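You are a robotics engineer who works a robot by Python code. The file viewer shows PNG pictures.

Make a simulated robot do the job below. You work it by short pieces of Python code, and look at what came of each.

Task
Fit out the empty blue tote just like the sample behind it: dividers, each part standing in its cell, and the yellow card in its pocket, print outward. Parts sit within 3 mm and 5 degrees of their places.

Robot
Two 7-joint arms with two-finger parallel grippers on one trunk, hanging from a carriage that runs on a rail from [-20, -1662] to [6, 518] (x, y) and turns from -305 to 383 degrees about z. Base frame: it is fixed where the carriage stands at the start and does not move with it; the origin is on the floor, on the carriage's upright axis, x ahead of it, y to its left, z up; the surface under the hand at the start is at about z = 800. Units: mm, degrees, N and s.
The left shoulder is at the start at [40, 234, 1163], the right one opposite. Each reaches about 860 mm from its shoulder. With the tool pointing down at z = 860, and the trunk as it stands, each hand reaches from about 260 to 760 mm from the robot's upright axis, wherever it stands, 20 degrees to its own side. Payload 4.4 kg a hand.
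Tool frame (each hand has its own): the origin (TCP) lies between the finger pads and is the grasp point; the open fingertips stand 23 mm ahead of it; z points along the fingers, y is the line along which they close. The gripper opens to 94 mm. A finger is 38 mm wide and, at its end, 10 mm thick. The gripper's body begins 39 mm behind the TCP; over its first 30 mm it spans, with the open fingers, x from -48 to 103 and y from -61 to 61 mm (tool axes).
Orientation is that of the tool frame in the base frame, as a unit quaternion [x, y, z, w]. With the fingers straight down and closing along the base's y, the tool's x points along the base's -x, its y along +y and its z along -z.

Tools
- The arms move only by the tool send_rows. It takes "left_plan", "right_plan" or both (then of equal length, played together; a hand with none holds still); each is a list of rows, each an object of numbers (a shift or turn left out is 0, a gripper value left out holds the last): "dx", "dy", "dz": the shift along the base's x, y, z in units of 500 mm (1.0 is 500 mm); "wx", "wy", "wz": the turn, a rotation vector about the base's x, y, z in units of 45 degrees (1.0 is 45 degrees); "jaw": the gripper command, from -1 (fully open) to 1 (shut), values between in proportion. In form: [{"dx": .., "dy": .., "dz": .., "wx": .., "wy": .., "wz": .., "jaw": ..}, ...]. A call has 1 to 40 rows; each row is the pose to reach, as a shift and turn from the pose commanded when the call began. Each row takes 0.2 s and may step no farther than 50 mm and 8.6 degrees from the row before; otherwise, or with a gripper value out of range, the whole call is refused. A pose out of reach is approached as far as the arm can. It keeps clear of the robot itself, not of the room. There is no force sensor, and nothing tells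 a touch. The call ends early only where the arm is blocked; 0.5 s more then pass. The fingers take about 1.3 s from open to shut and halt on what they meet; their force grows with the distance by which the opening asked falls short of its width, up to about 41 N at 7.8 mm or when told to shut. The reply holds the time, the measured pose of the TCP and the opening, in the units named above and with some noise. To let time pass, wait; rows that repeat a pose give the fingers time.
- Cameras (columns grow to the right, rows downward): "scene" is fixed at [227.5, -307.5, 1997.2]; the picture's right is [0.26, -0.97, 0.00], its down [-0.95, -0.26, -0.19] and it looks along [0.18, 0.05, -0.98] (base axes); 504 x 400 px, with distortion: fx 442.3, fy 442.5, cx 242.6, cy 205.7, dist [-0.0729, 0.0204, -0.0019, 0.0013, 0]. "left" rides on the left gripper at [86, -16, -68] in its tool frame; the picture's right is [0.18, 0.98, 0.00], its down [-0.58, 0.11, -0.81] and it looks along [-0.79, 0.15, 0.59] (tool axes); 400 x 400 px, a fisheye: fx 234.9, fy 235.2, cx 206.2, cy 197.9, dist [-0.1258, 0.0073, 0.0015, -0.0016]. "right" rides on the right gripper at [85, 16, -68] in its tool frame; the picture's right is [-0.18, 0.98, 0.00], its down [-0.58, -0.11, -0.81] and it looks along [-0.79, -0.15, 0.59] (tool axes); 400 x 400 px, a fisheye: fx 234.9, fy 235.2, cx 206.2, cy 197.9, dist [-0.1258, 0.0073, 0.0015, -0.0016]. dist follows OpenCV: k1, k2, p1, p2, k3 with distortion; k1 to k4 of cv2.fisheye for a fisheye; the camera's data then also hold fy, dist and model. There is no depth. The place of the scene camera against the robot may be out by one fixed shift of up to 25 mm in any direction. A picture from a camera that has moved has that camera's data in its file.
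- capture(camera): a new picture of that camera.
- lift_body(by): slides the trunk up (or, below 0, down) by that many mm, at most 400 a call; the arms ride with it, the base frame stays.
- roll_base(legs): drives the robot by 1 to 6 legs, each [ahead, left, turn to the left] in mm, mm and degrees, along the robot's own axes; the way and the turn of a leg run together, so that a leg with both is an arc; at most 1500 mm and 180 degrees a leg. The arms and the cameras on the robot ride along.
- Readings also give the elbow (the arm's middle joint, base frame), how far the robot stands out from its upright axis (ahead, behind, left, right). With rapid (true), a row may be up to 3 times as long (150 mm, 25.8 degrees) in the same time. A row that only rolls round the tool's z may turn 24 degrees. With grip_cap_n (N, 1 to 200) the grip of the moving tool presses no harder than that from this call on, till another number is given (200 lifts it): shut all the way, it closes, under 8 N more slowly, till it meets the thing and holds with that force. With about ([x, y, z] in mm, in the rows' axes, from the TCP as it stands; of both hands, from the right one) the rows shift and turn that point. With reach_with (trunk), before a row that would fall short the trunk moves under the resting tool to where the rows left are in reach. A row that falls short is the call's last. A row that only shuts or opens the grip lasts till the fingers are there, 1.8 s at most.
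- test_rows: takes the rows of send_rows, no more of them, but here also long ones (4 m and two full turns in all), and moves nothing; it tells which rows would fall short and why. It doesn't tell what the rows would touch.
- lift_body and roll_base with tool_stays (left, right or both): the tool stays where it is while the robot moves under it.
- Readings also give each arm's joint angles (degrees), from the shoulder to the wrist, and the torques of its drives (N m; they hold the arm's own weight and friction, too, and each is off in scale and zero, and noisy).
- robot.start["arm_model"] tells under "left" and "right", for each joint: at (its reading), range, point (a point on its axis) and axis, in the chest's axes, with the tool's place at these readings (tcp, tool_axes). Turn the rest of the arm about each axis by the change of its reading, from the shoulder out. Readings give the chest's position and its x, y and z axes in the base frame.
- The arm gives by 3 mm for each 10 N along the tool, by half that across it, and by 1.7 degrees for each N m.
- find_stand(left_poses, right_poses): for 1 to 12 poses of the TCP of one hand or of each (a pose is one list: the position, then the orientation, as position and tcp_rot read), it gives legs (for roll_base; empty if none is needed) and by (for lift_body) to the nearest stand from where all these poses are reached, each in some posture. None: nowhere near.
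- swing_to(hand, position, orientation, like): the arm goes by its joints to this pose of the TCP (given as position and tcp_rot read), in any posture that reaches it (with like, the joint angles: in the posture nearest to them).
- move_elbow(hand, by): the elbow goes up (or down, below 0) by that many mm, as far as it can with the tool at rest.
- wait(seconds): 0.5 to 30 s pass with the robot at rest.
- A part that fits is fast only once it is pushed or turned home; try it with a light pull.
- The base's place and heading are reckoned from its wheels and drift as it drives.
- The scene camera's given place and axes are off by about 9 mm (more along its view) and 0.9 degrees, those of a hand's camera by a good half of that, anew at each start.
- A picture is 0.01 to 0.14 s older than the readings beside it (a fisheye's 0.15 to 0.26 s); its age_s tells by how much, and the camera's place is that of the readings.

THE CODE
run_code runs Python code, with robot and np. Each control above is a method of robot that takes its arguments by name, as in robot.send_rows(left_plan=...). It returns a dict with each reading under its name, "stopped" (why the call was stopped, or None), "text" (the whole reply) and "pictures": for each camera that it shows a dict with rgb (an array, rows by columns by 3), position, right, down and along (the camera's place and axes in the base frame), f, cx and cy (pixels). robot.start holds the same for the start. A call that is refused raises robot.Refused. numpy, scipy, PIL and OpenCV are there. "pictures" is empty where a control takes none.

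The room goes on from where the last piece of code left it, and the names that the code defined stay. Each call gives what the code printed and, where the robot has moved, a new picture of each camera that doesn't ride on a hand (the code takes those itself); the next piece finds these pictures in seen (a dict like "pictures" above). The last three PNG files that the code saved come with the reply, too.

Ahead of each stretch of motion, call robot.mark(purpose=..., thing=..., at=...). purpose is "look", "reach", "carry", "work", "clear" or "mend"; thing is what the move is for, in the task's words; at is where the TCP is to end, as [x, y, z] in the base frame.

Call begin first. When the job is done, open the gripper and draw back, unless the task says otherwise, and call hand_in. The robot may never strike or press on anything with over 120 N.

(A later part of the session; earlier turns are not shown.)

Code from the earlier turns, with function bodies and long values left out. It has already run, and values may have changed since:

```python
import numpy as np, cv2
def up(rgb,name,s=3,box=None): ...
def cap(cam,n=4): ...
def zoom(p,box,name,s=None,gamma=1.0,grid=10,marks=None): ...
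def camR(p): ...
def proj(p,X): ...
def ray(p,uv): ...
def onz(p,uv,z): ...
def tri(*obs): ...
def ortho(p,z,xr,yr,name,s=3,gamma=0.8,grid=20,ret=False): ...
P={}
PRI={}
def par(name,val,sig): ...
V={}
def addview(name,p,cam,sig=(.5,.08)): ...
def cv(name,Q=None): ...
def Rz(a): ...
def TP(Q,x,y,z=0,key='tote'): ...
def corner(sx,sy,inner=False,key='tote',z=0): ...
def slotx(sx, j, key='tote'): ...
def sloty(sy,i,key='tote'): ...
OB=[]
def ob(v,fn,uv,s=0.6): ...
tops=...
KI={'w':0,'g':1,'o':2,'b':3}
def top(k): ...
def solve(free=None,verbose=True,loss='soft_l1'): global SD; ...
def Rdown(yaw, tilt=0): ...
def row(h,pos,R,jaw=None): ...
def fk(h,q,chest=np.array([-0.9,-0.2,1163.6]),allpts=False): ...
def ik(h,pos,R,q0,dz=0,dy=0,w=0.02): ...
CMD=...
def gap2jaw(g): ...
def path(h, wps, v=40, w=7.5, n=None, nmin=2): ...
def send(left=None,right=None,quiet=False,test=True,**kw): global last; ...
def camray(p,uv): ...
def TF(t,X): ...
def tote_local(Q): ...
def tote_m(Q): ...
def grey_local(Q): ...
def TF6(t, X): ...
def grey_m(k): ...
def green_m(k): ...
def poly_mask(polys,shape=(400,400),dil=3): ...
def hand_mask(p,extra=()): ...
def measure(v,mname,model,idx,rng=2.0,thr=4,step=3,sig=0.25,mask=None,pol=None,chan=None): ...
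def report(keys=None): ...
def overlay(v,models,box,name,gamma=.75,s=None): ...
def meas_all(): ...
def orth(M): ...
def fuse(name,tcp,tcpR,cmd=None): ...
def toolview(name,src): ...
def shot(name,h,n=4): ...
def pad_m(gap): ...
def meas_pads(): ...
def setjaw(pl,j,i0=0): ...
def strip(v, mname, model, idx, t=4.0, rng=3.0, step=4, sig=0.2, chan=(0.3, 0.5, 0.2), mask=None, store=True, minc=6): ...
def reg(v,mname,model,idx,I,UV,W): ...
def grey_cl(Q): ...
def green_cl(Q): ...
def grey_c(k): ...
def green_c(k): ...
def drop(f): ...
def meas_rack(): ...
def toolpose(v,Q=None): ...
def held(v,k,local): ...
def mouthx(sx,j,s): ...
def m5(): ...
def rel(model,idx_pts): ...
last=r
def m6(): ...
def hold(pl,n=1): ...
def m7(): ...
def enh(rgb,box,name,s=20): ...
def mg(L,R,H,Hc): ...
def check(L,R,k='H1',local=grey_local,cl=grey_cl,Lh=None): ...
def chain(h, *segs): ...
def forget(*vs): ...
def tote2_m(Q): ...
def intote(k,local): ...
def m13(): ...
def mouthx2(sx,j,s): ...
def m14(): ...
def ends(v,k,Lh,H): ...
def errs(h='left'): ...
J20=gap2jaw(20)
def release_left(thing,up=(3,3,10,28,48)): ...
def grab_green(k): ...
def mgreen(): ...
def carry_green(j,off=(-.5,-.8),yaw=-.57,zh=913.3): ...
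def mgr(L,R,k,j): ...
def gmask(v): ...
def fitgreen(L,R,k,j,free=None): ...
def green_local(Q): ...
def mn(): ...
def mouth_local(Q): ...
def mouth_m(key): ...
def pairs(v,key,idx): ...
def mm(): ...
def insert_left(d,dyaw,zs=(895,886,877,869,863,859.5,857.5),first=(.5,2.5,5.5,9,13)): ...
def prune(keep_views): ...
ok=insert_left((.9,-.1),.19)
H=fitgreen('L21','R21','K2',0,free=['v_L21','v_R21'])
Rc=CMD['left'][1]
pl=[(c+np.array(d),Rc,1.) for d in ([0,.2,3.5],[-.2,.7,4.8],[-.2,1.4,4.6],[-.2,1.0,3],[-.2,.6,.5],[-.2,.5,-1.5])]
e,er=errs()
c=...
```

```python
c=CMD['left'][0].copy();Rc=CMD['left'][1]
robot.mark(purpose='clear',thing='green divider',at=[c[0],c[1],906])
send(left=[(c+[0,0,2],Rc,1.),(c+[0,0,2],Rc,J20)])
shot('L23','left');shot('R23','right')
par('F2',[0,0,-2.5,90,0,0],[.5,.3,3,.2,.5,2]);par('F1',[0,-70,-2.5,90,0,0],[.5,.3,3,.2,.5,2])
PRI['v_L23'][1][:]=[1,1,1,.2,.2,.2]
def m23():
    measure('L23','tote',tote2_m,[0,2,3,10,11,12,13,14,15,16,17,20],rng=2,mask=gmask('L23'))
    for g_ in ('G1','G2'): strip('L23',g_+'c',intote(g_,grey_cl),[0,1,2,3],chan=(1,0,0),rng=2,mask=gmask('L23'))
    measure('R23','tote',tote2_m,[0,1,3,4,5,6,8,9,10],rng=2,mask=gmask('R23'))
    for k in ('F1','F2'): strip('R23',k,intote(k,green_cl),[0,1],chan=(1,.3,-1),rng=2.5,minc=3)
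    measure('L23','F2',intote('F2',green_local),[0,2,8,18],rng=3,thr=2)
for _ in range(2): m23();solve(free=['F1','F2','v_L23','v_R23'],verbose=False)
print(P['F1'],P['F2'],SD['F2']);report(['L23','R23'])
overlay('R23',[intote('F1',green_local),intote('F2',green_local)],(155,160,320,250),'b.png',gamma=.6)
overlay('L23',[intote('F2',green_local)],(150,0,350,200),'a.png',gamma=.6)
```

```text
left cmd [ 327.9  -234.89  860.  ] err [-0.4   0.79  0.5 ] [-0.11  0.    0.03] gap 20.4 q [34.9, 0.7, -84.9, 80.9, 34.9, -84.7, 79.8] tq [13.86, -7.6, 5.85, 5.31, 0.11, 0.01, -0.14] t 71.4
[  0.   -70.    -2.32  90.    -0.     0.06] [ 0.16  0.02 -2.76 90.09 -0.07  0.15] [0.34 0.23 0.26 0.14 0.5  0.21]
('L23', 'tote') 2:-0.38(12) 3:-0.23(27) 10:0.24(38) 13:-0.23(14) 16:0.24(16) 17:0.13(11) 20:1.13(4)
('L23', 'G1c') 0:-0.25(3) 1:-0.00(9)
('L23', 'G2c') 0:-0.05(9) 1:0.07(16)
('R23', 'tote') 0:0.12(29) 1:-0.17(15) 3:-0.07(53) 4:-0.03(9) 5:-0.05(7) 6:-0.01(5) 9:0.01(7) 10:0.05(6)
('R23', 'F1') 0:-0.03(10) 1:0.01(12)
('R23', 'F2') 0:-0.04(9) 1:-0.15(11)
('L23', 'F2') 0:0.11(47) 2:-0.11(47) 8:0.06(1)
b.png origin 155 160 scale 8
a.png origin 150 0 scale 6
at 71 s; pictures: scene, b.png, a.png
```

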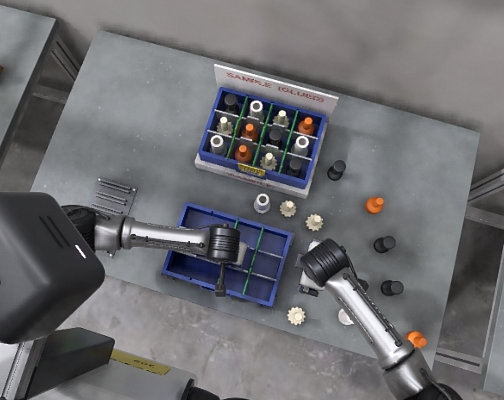

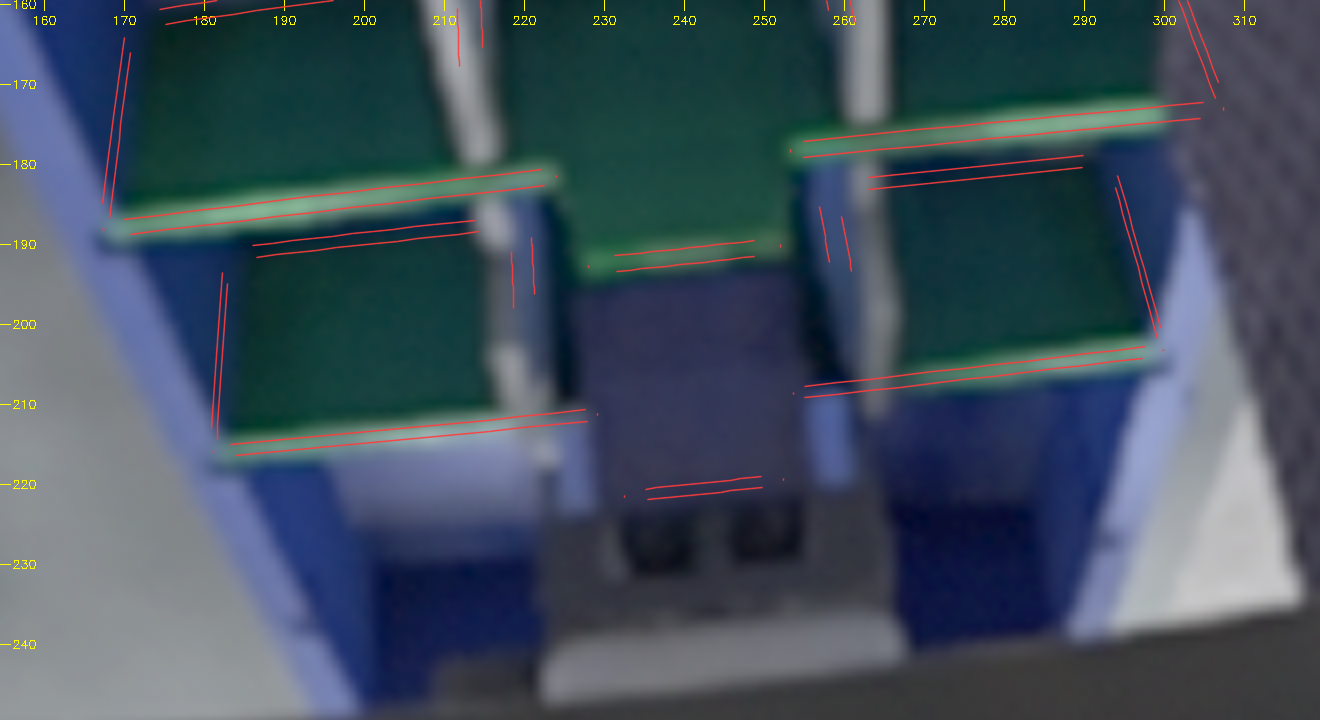

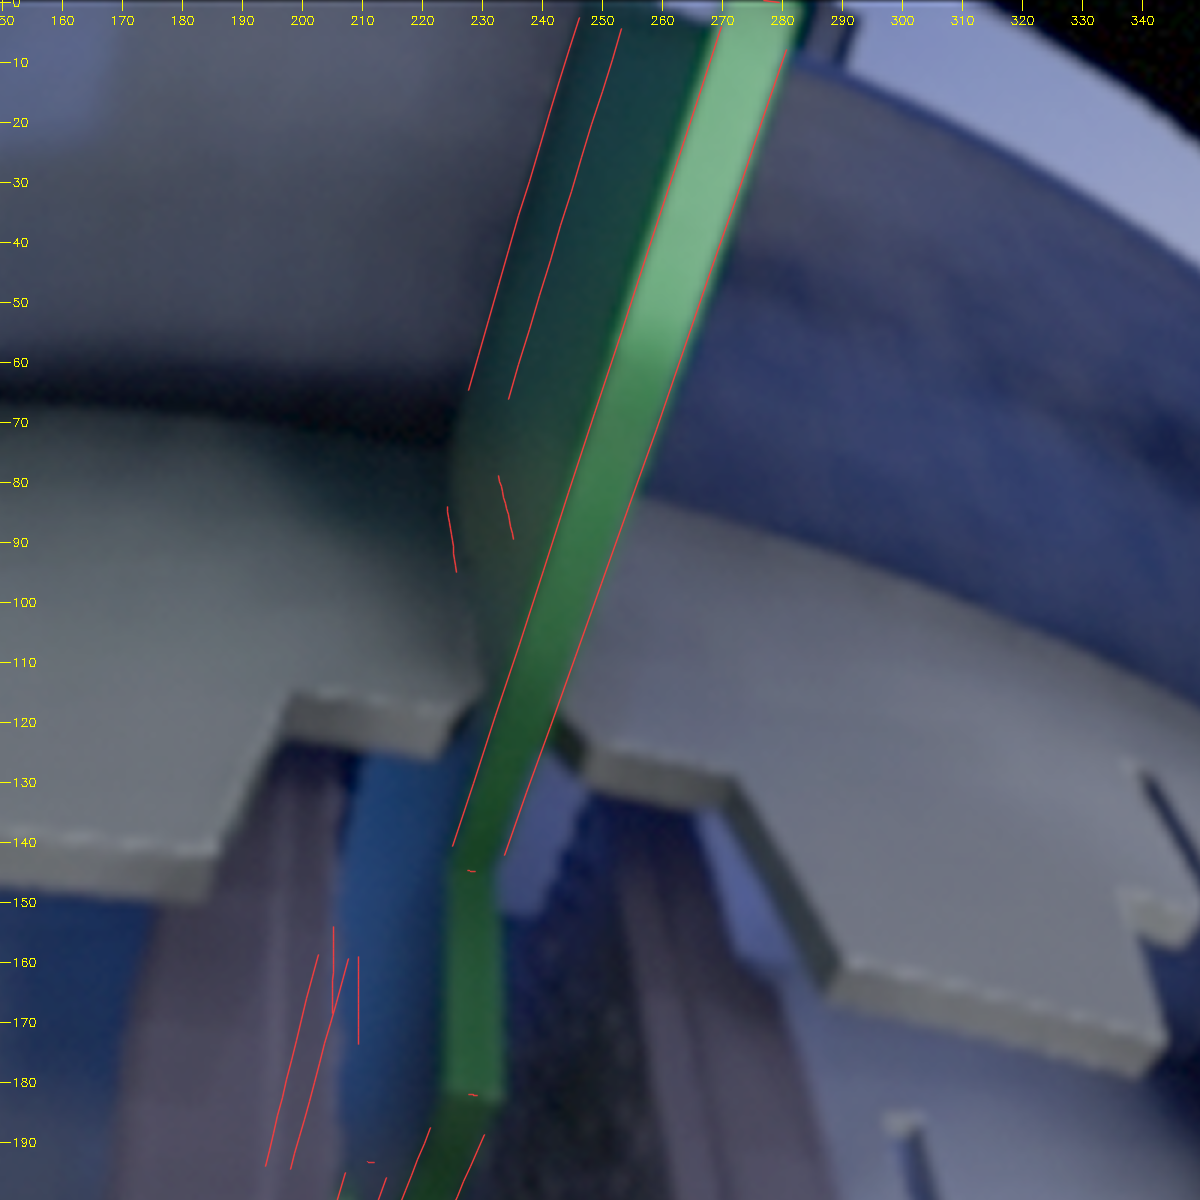

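```python
cl_=tri((cv('L16'),(17,124)),(cv('L2'),(65.8,105.3)),(cv('S0'),(73.5,239.3)));cr_=tri((cv('L16'),(51.5,206.5)),(cv('L2'),(74,149.7)),(cv('L3'),(28.5,178.5)),(cv('L13'),(37.5,223.5)))
print(cl_,cr_)
zoom(V['L16'],(0,40,100,220),'a.png',gamma=.7)
zoom(V['L14'],(90,70,160,190),'b.png',gamma=.6)
zoom(V['L6'],(300,140,400,270),'c.png',gamma=.7)
```

```text
(array([247.71, 159.11, 861.91]), [array([-0.8, -0.7]), array([-0.5,  0. ]), array([ 0.5, -0.3])]) (array([247.31,  88.14, 861.83]), [array([-0.1, -0.2]), array([0.1, 0. ]), array([0.4, 0. ]), array([-0.5,  0.1])])
a.png origin 0 40 scale 6
b.png origin 90 70 scale 10
c.png origin 300 140 scale 9
at 71 s; pictures: a.png, b.png, c.png
```

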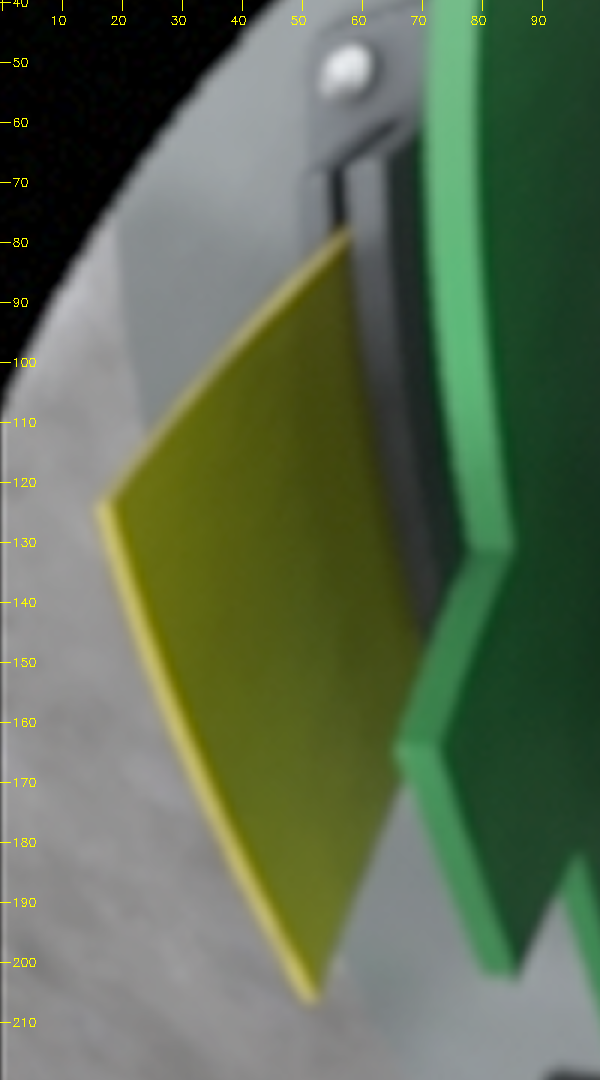

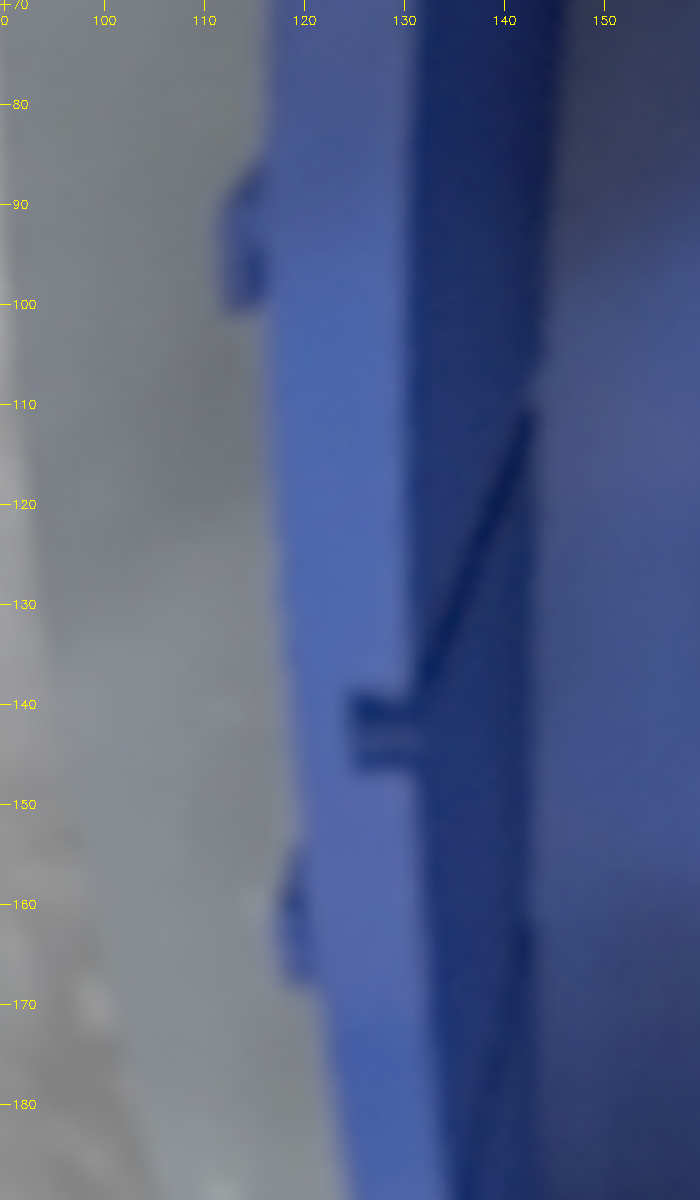

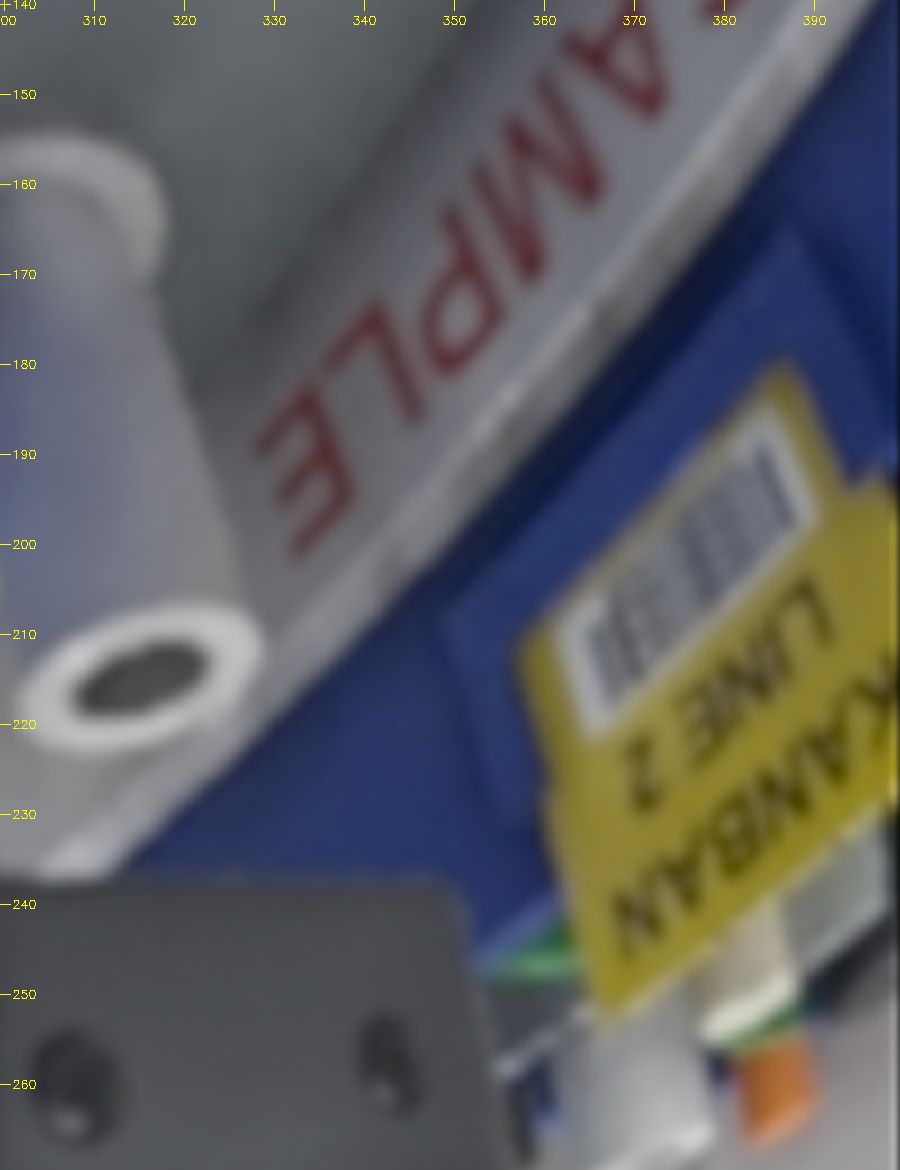

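```python
c=CMD['left'][0].copy();Rc=CMD['left'][1]
send(left=[(c+[0,0,u],Rc,J20) for u in (8,26,46)],quiet=True)
P['E3'][3]=-.62
grab_green('E3')
shot('L24','left')
assert 2.5<last['left_finger_gap']<4.5
carry_green(1,off=(-.5,.2),yaw=-.55)
shot('L25','left');shot('R25','right')
par('K3',P['K1'],[.15,.5,.6,.06,.15,.3])
H=fitgreen('L25','R25','K3',1,free=['K3','v_L25','v_R25'])
overlay('L25',[H,tote2_m,intote('G1',grey_local),intote('G2',grey_local)],(20,0,400,240),'a.png',gamma=.6)
overlay('R25',[H,tote2_m],(135,110,330,255),'b.png',gamma=.6)
zoom(V['L24'],(100,0,300,230),'c.png',gamma=.7)
```

```text
[282.15 123.4  859.  ]
left cmd [282.15 123.4  859.  ] err [-0.25  0.6   0.2 ] [ 0.    0.   -0.03] gap 3.3 q [50.1, 52.0, -111.0, 113.9, 38.8, -58.6, -8.3] tq [11.68, 5.11, 5.29, 4.16, -0.19, 0.09, -0.12] t 77.9
[ 328.27 -165.12  854.22]
left cmd [ 328.27 -165.12  913.3 ] err [ 0.03 -0.28  0.6 ] [ 0.    0.   -0.14] gap 3.6 q [40.2, 12.6, -86.2, 99.3, 40.9, -89.9, 84.4] tq [15.17, -3.52, 6.28, 5.59, -0.12, 0.0, 0.0] t 83.2
K3 [ 0.28  0.26 -9.19  0.02  0.22  0.09]
v_L25 [ 0.71 -1.61  1.16  0.14  0.08  0.  ]
v_R25 [-0.02 -0.29  0.23  0.04  0.    0.01]
ed [92.19  3.89 47.72 29.13 18.21]
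nw2 [4.53]
dim [ 98.53 147.83  88.19 137.51  60.09  70.02   4.71  49.95]
tote2 [ 328.05 -235.34  854.22   -0.58]
G1 [30.13 -0.24 -2.52  0.    0.04 -0.01]
G2 [-30.05  -0.03  -2.5    0.09   0.04  -0.01]
('L25', 'tote') 0:-0.07(52) 2:0.14(60) 3:-0.21(17) 4:-0.01(10) 5:0.12(15) 6:0.19(18) 11:0.15(21) 12:-0.28(16) 13:-0.05(16) 14:0.18(10) 16:0.13(7) 17:0.03(9) 18:1.38(38) 20:0.12(5) 21:0.97(2)
('L25', 'G1c') 0:-0.33(10) 1:0.24(5) 2:-0.12(8) 3:0.08(1)
('L25', 'G2c') 0:0.12(15) 1:-0.04(4) 2:-0.09(10) 3:-0.13(6)
('R25', 'tote') 0:0.09(29) 1:-0.28(14) 3:-0.06(52) 4:-0.10(9) 5:-0.04(7) 6:-0.00(5) 9:0.12(7) 10:-0.09(6)
('L25', 'H') 0:0.18(47) 2:-0.12(43) 8:0.05(1) 12:-0.08(21) 18:-0.22(1)
('R25', 'H') 12:-0.09(8) 13:0.03(8)
[[-92.14  69.15   3.99]
 [ 92.24  69.04   3.56]
 [-92.03  69.26  51.7 ]
 [ 92.35  69.15  51.28]]
[ 0.91 -1.32  1.6 ] [ 0.08  0.04 -0.09]
a.png origin 20 0 scale 3
b.png origin 135 110 scale 7
c.png origin 100 0 scale 5
at 83 s; pictures: scene, a.png, b.png, c.png
```

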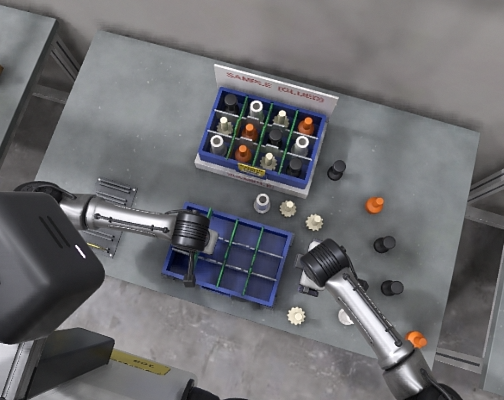

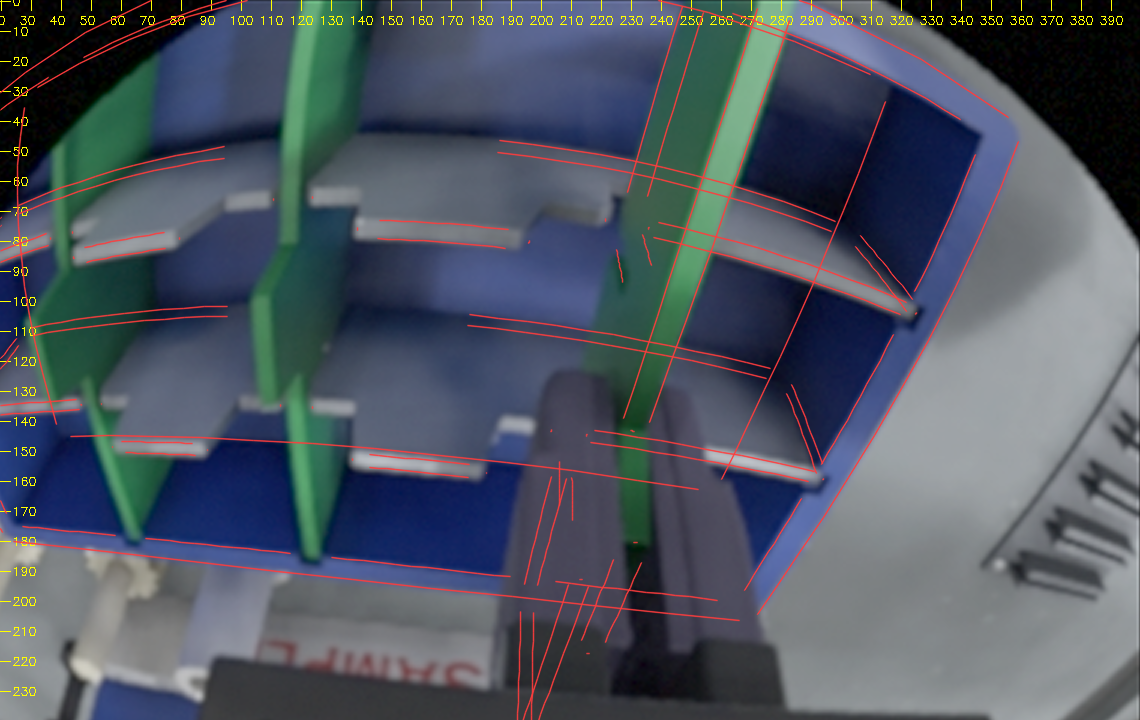

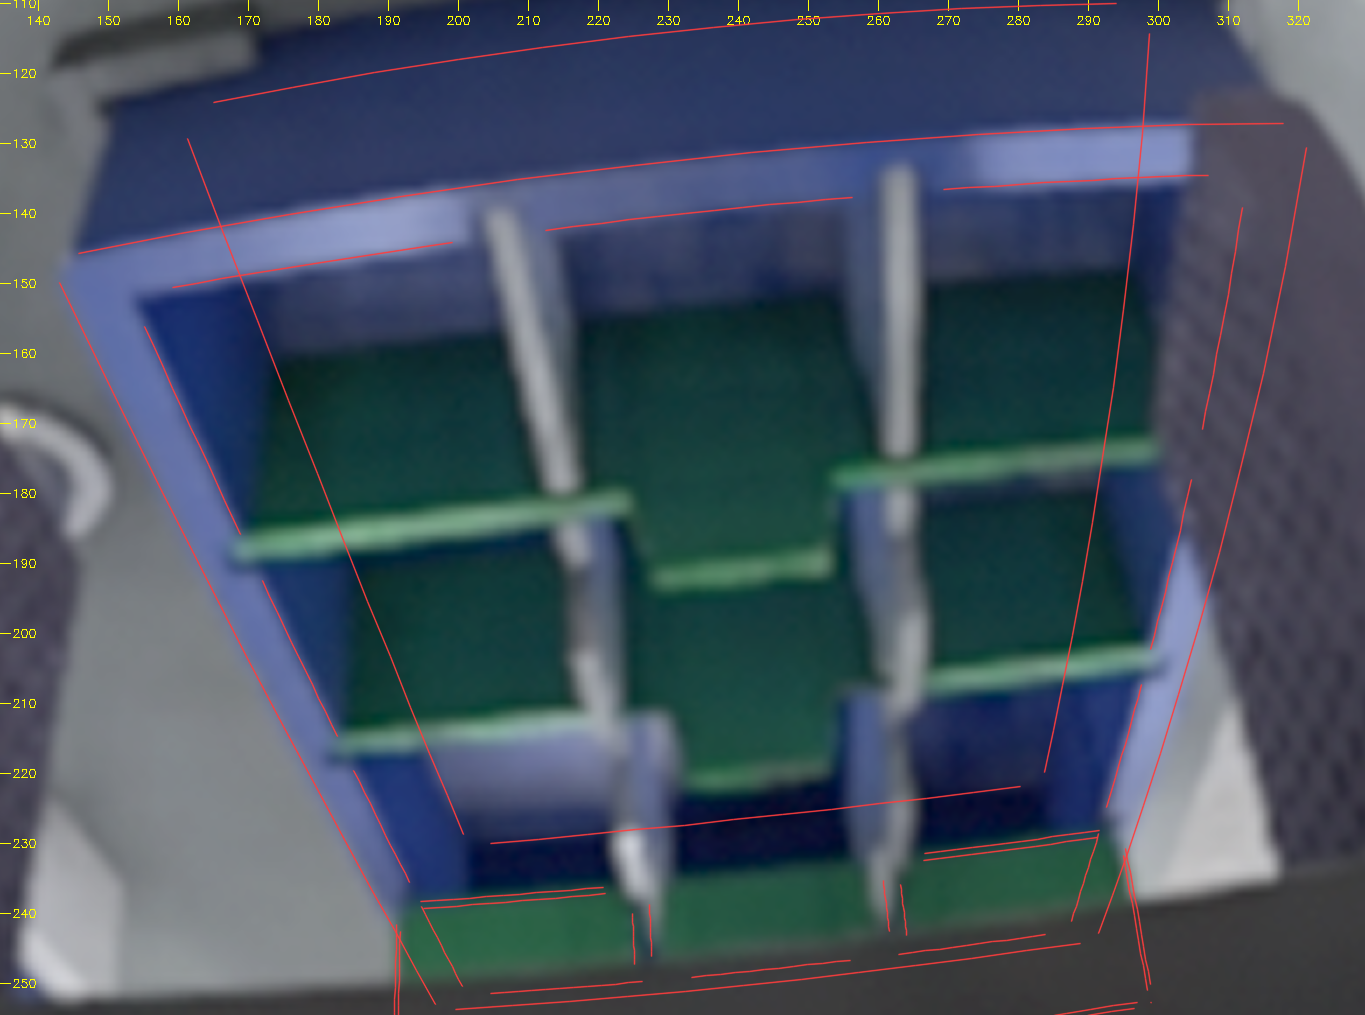

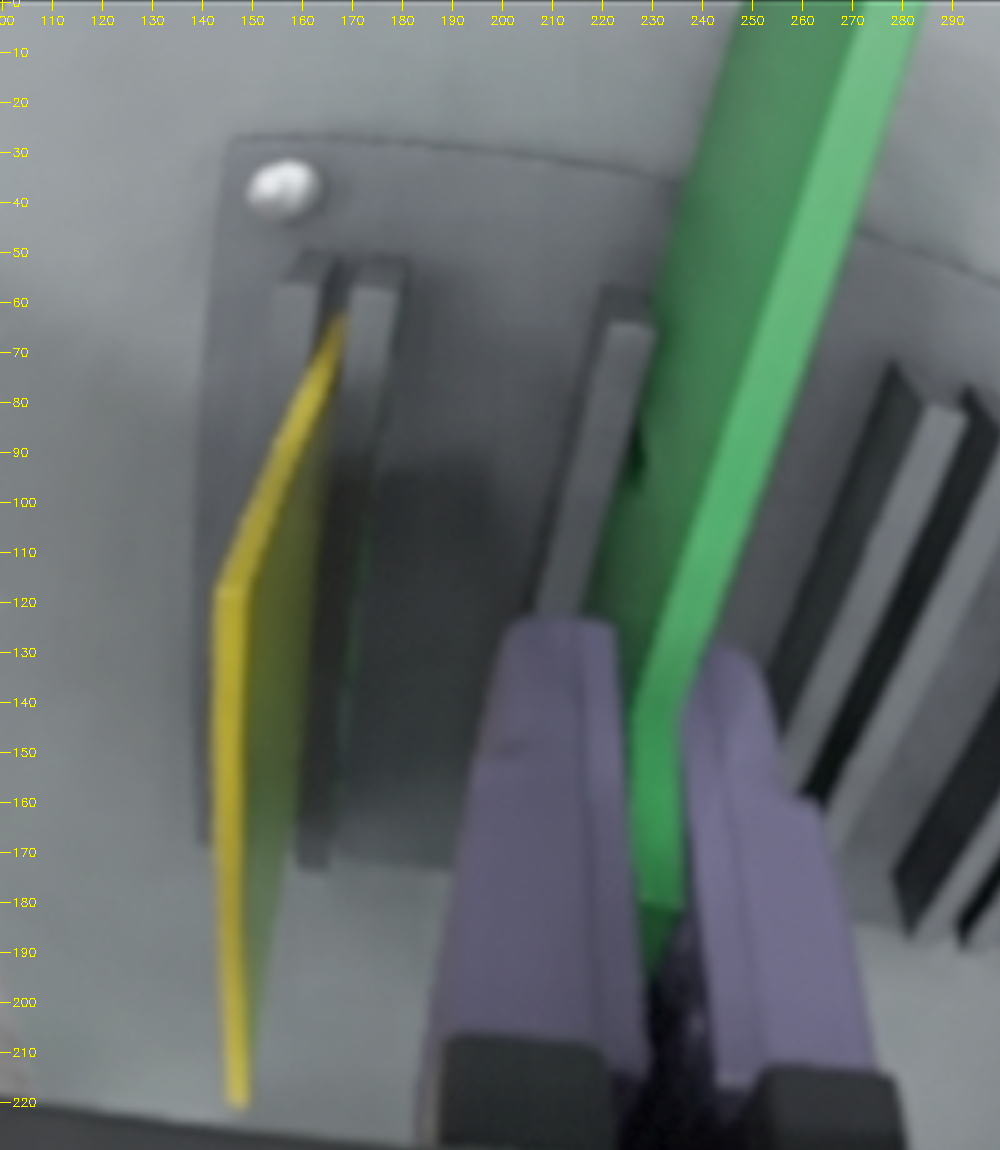

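```python
addview('S25',cap('scene',8),'scene');V['S25']['mask']=poly_mask([[(40,170),(215,205),(218,258),(198,292),(180,292),(40,230)],[(297,235),(350,235),(350,300),(295,300)]],(400,504),1)
par('tote3',P['tote2'],[1,1,.02,.3]);tote3_m=lambda Q:TF(Q['tote3'],tote_local(Q))
for _ in range(2): measure('S25','tote',tote3_m,[0,1,2,3,4,5,6,12,13,14,18],rng=1.2,sig=.2);solve(free=['tote3'],verbose=False)
print(P['tote3']-P['tote2'],SD['tote3']);drop(lambda k:k[0]=='S25')
PRI['v_L25'][1][:]=[1,1,1,.12,.12,.12]
for _ in range(2):
    measure('L25','tote',tote2_m,[0,2,3,4,5,6,11,12,13,14,16,17,20],rng=2,mask=gmask('L25'))
    solve(free=['v_L25','K3'],verbose=False)
print(ends('L25','K3',P['ed'][0],P['ed'][2]))
for _ in range(2):
    for k in ('F1','F2'): strip('L25',k,intote(k,green_cl),[0,1,2],chan=(.3,1,-.5),rng=3,minc=3)
    solve(free=['F1','F2'],verbose=False)
print(P['F1'],P['F2']);report(['L25'])
```

```text
[ 0.   -0.12 -0.    0.01] [0.15 0.29 0.02 0.11]
[[-92.18  69.01   4.02]
 [ 92.2   68.97   3.64]
 [-92.08  69.08  51.74]
 [ 92.3   69.04  51.35]]
[  0.   -70.05  -2.28  90.03   0.86   0.1 ] [-0.81 -0.44 -1.92 90.02  0.03  0.43]
('L25', 'tote') 0:0.06(52) 2:0.13(60) 3:-0.19(17) 4:0.04(10) 5:0.18(16) 6:0.31(18) 11:0.12(21) 12:-0.19(16) 13:-0.02(16) 14:0.14(10) 16:0.13(7) 17:0.05(9) 20:0.19(5)
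('L25', 'G1c') 0:-0.23(10) 1:0.22(5) 2:-0.05(8) 3:0.04(1)
('L25', 'G2c') 0:0.15(15) 1:-0.07(4) 2:-0.08(10) 3:-0.14(6)
('L25', 'H') 0:0.17(47) 2:-0.11(43) 8:0.05(1) 12:-0.07(21) 18:-0.21(1)
('L25', 'F1') 0:-0.09(8) 1:0.09(13) 2:0.13(5)
('L25', 'F2') 0:-0.27(19) 1:0.16(14) 2:0.01(6)
at 83 s; pictures: none, as the robot has not moved
```

```python
ok=insert_left((0,1.0),.02,zs=(895,886,877,869,863,860,858),first=(.5,2.5,5.5,9,12.5));print(ok)
shot('L26','left');shot('R26','right')
zoom(V['L26'],(0,0,400,250),'a.png',gamma=.6)
```

```text
left cmd [ 328.27 -164.12  900.8 ] err [ 1.63 -0.48  6.5 ] [ 0.11 -0.   -0.16] gap 3.6 q [39.7, 12.5, -86.4, 98.4, 40.4, -89.2, 84.0] tq [9.15, -1.99, 3.51, 1.34, -0.76, 0.67, -0.04] t 84.4
False
a.png origin 0 0 scale 3
at 84 s; pictures: scene, a.png
```

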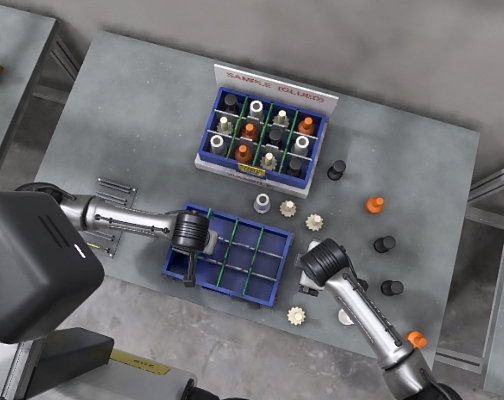

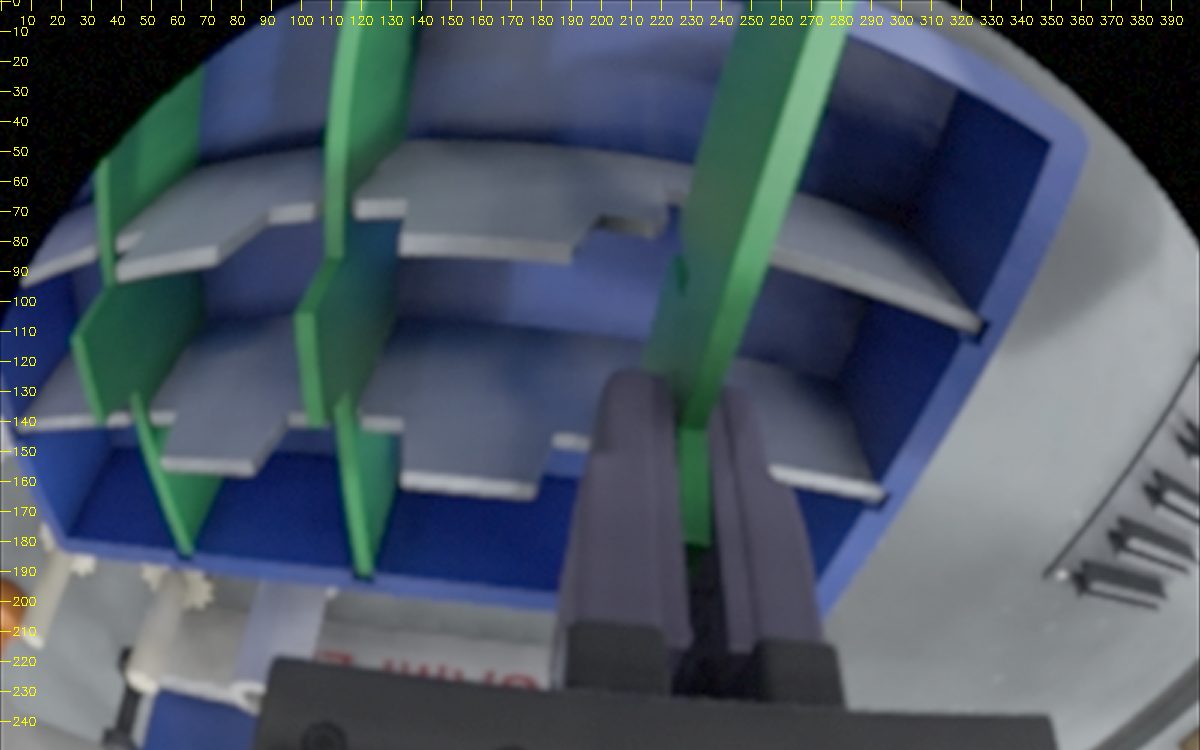

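```python
PRI['v_L26'][1][:]=[1,1,1.5,.15,.2,.15]
for _ in range(3):
    measure('L26','tote',tote2_m,[0,2,3,4,5,6,11,12,13,14,16,17,20],rng=2.5,mask=gmask('L26'))
    for g_ in ('G1','G2'): strip('L26',g_+'c',intote(g_,grey_cl),[0,1,2,3],chan=(1,0,0),rng=2,mask=gmask('L26'))
    solve(free=['v_L26'],verbose=False)
report(['L26']);print(ends('L26','K3',P['ed'][0],P['ed'][2]));print(toolpose('L26')[0]-V['L26']['cmd'][0],np.degrees((toolpose('L26')[1]*V['L26']['cmd'][1].inv()).as_rotvec()))
overlay('L26',[held('L26','K3',green_local),tote2_m,intote('F2',green_local)],(90,0,380,200),'a.png',gamma=.6)
```

```text
('L26', 'tote') 0:0.10(52) 2:0.19(61) 3:-0.24(14) 4:-0.01(10) 5:0.12(13) 6:0.26(19) 11:0.04(23) 12:-0.22(17) 13:0.02(16) 14:0.24(10) 16:0.17(3) 17:0.04(9) 20:0.03(5)
('L26', 'G1c') 0:-0.25(9) 1:0.21(5) 2:-0.08(8) 3:-0.05(1)
('L26', 'G2c') 0:0.17(15) 1:-0.03(4) 2:-0.11(11) 3:-0.19(6)
[[-92.67  70.23  -2.08]
 [ 91.71  70.16  -2.64]
 [-92.52  70.34  45.64]
 [ 91.86  70.27  45.07]]
[ 0.43 -1.21  7.99] [ 0.08  0.04 -0.1 ]
a.png origin 90 0 scale 4
at 84 s; pictures: a.png
```

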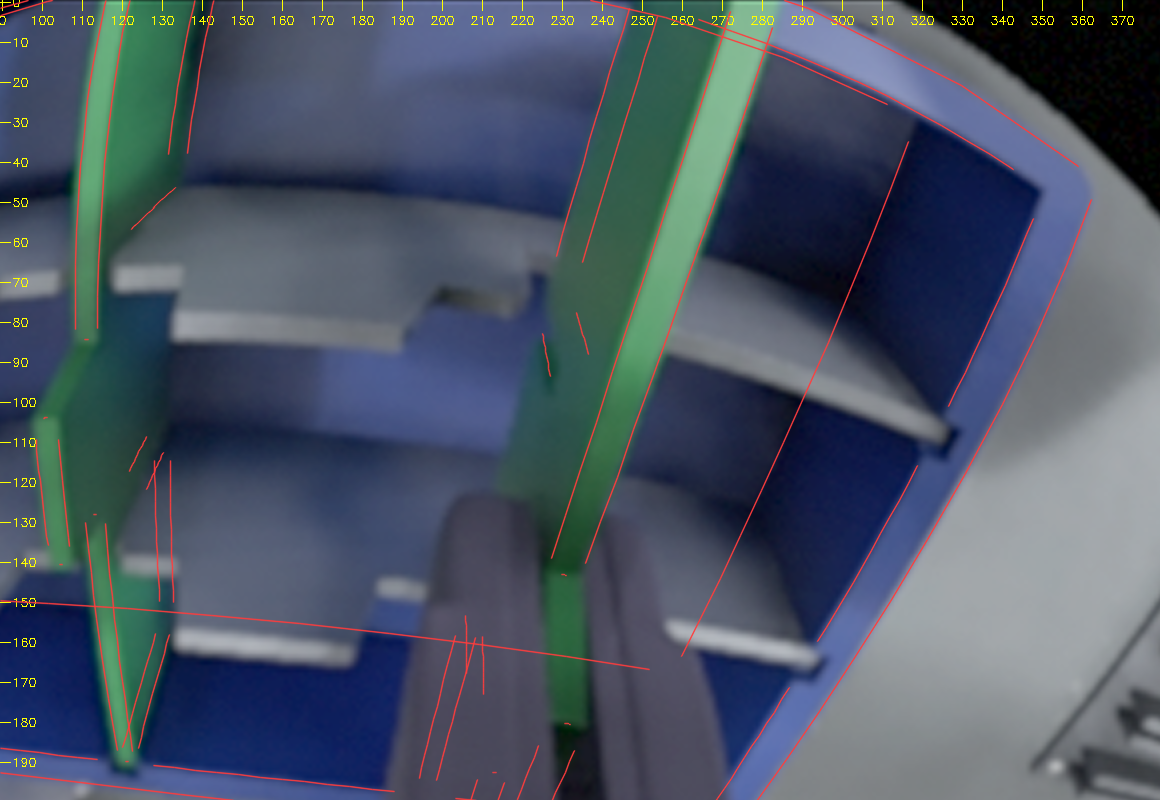

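```python
robot.mark(purpose='mend',thing='green divider',at=[328,-165,859])
c=CMD['left'][0].copy();Rc=CMD['left'][1]
pl=[(c+np.array(d),Rc,1.) for d in ([0,-.1,4],[.2,-.5,5.6],[.2,-1.2,5.4],[.2,-1.1,4],[.2,-.8,1.5],[.2,-.7,-.5])]
send(left=pl)
e,er=errs()
if e[2]<1.9 and np.abs(er).max()<.45:
    robot.mark(purpose='carry',thing='green divider',at=[328,-165,859])
    c=CMD['left'][0].copy()
    send(left=[(c+[0,0,z-c[2]],Rc,1.) for z in (894,886,877,869,863,860,858)])
shot('L27','left');shot('R27','right')
zoom(V['L27'],(0,0,400,250),'a.png',gamma=.6)
```

```text
left cmd [ 328.47 -164.82  900.3 ] err [0.53 1.52 0.3 ] [ 0.    0.   -0.16] gap 3.6 q [39.2, 12.5, -86.6, 97.4, 39.9, -88.3, 83.6] tq [13.79, -4.65, 6.3, 5.77, -0.09, 0.0, 0.08] t 85.9
left cmd [ 328.47 -164.82  858.  ] err [-0.27  1.32  2.2 ] [ 0.    0.   -0.16] gap 3.6 q [37.6, 11.4, -88.4, 90.9, 38.2, -82.7, 81.7] tq [12.07, -4.26, 4.55, 4.45, -0.33, 0.17, 0.04] t 87.5
a.png origin 0 0 scale 3
at 88 s; pictures: scene, a.png
```

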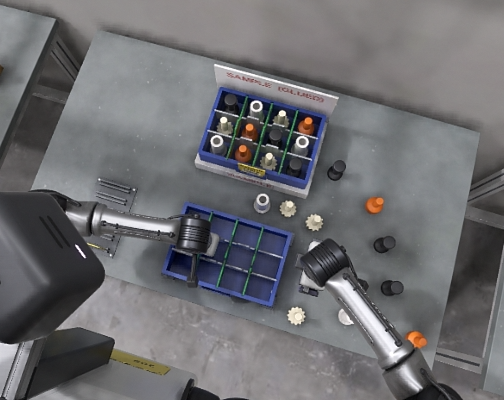

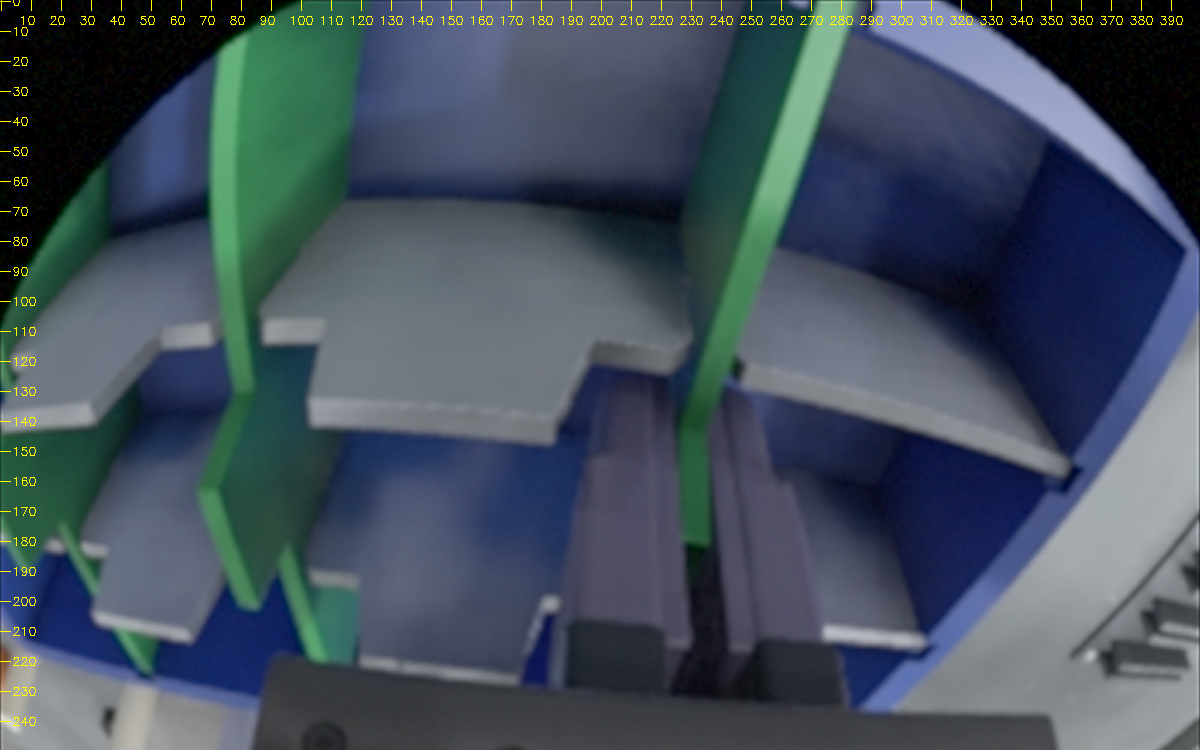

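```python
release_left('green divider')
c=CMD['left'][0].copy();g=np.array([247.6,123.6,905.]);Rg=Rdown(-90.4)
robot.mark(purpose='reach',thing='yellow card',at=list(g))
pl=path('left',[(c+(g-c)*[.25,.25,0]+[0,0,16],Rdown(-27),None),(g+[5,-35,15],Rg,None),(g,Rg,None)],v=42)
send(left=hold(pl,1))
shot('L28','left');shot('R28','right');addview('S28',cap('scene',10),'scene')
zoom(V['L28'],(130,0,320,230),'a.png',gamma=.7)
zoom(V['S28'],(150,185,310,320),'c.png',gamma=.7)
```

```text
left cmd [247.6 123.6 905. ] err [ 0.6 -0.6  1.4] [-0.16 -0.16  0.08] gap 20.4 q [55.1, 56.0, -116.5, 125.3, 35.8, -62.6, -1.7] tq [10.59, 4.4, 5.02, 4.42, 0.08, 0.07, 0.01] t 93.3
a.png origin 130 0 scale 5
c.png origin 150 185 scale 8
at 93 s; pictures: scene, a.png, c.png
```

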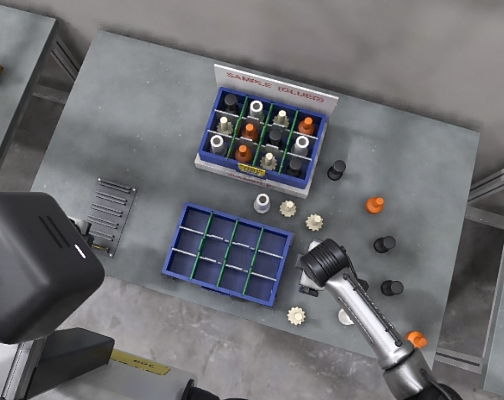

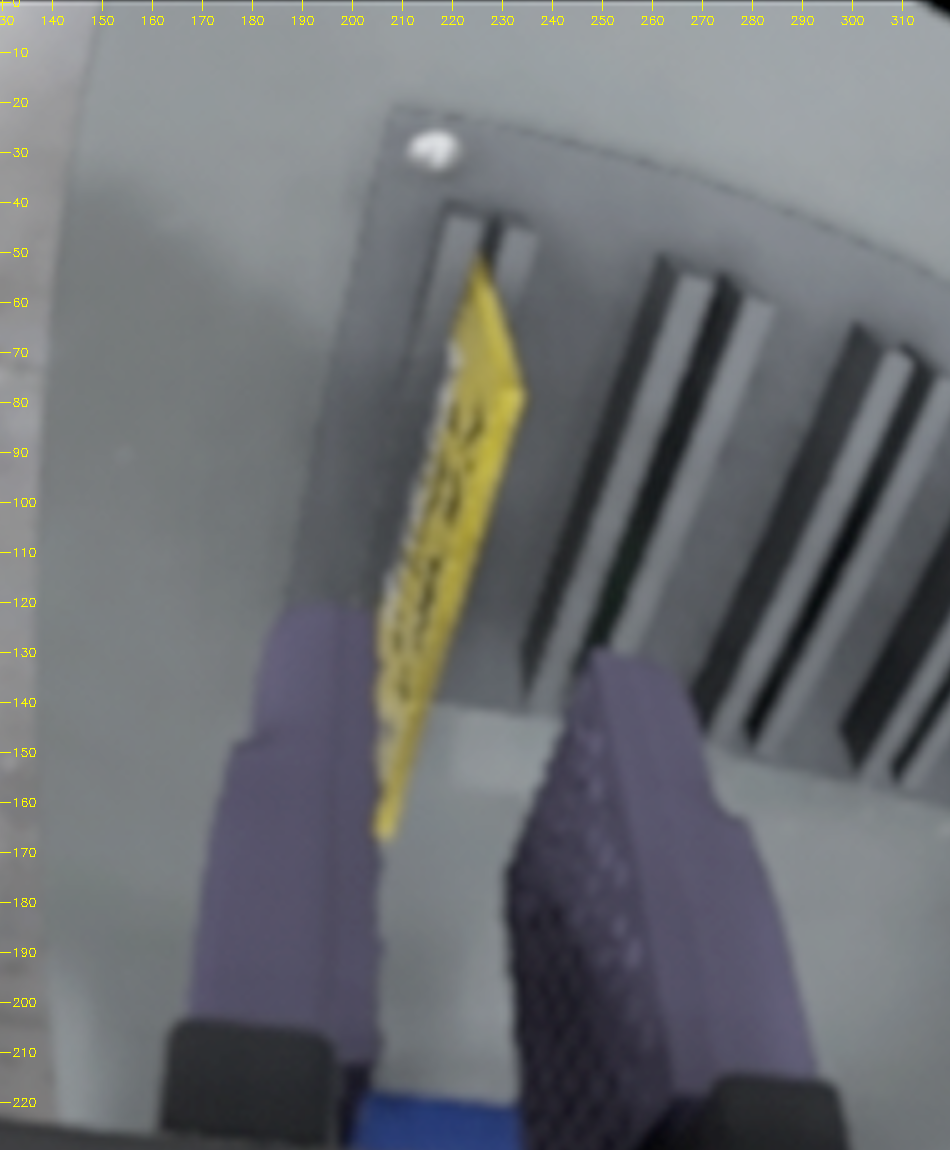

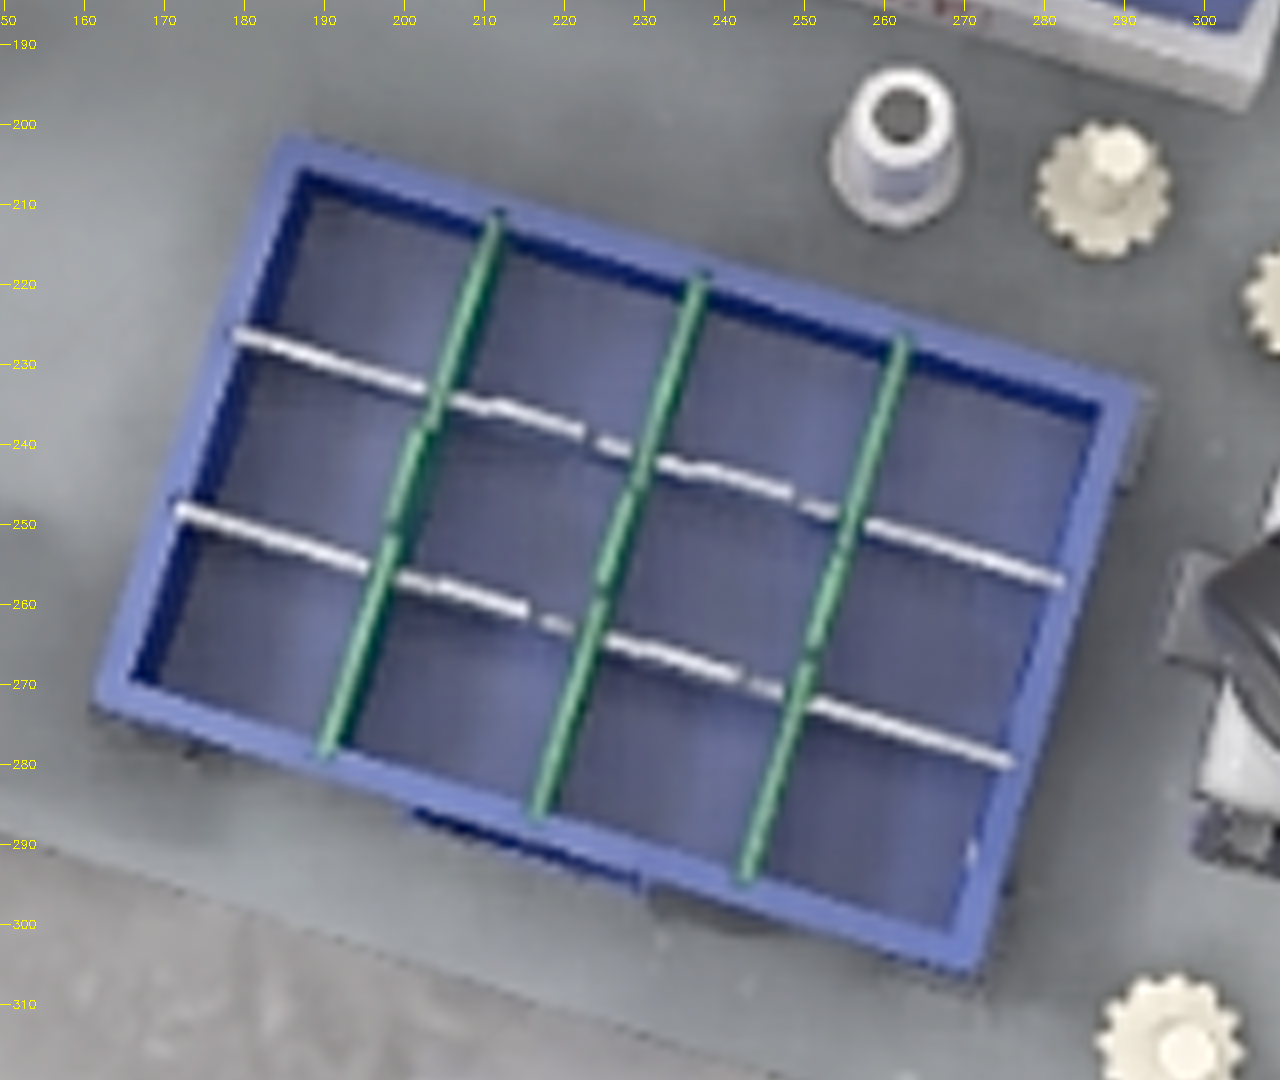

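```python
ANG=np.radians(np.arange(0,360,22.5))
def circ_segs(c,r):
    u=np.stack([np.cos(ANG),np.sin(ANG),0*ANG],1);t=np.stack([-np.sin(ANG),np.cos(ANG),0*ANG],1)
    return np.stack([c+r*u-.4*t,c+r*u+.4*t],1)
par('rtop',[16,8.5,9.5,16],[2]*4)
def top_m(k): return lambda Q:circ_segs(top(k)(Q),Q['rtop'][KI[k[0]]])
LAY=[['b','w','g','o'],['g','o','b','w'],['w','o','g','b']] # far..near, left..right
CX=[60.1,0,-60.1];CY=[105,35,-35,-105]
par('samp',[646,-240,904,-.6],[30,30,30,3]);samp_m=lambda Q:TF(Q['samp'],tote_local(Q))
def stop_(i,j): return lambda Q:TF(Q['samp'],[CX[i]+Q['s%d%d'%(i,j)][0],CY[j]+Q['s%d%d'%(i,j)][1],Q['zs'][KI[LAY[i][j]]]])
def stop_m(i,j): return lambda Q:circ_segs(stop_(i,j)(Q),Q['rtop'][KI[LAY[i][j]]])
par('zs',P['ztop']-800-50,5)
for i in range(3):
    for j in range(4): par('s%d%d'%(i,j),[0,0],5)
OB[:]=[o for o in OB if True]
for fn,uv in [(corner(1,1,key='samp'),(219.6,86.3)),(corner(1,-1,key='samp'),(325.6,115.3)),(corner(-1,1,key='samp'),(197.3,152.5)),(corner(-1,-1,key='samp'),(306.5,182))]: ob('S28',fn,uv,1)
ob('L0',corner(-1,1,key='samp'),(141.5,120),1.5);ob('L0',corner(-1,-1,key='samp'),(8,126.5),1.5);ob('R0',corner(-1,-1,key='samp'),(232.8,185.5),1.5)
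solve(free=['samp'])
mods=[samp_m]+[stop_m(i,j) for i in range(3) for j in range(4)]
overlay('S28',mods,(190,75,335,200),'a.png');overlay('L0',mods,(0,90,160,215),'b.png');overlay('R1',[top_m(k) for k in tops],(30,0,360,215),'c.png')
```

```text
rms 0.7006933911526627 8196
samp [ 648.43 -238.63  901.27   -0.29] +- [2.13 1.16 3.09 0.41]
a.png origin 190 75 scale 9
b.png origin 0 90 scale 8
c.png origin 30 0 scale 4
at 93 s; pictures: a.png, b.png, c.png
```

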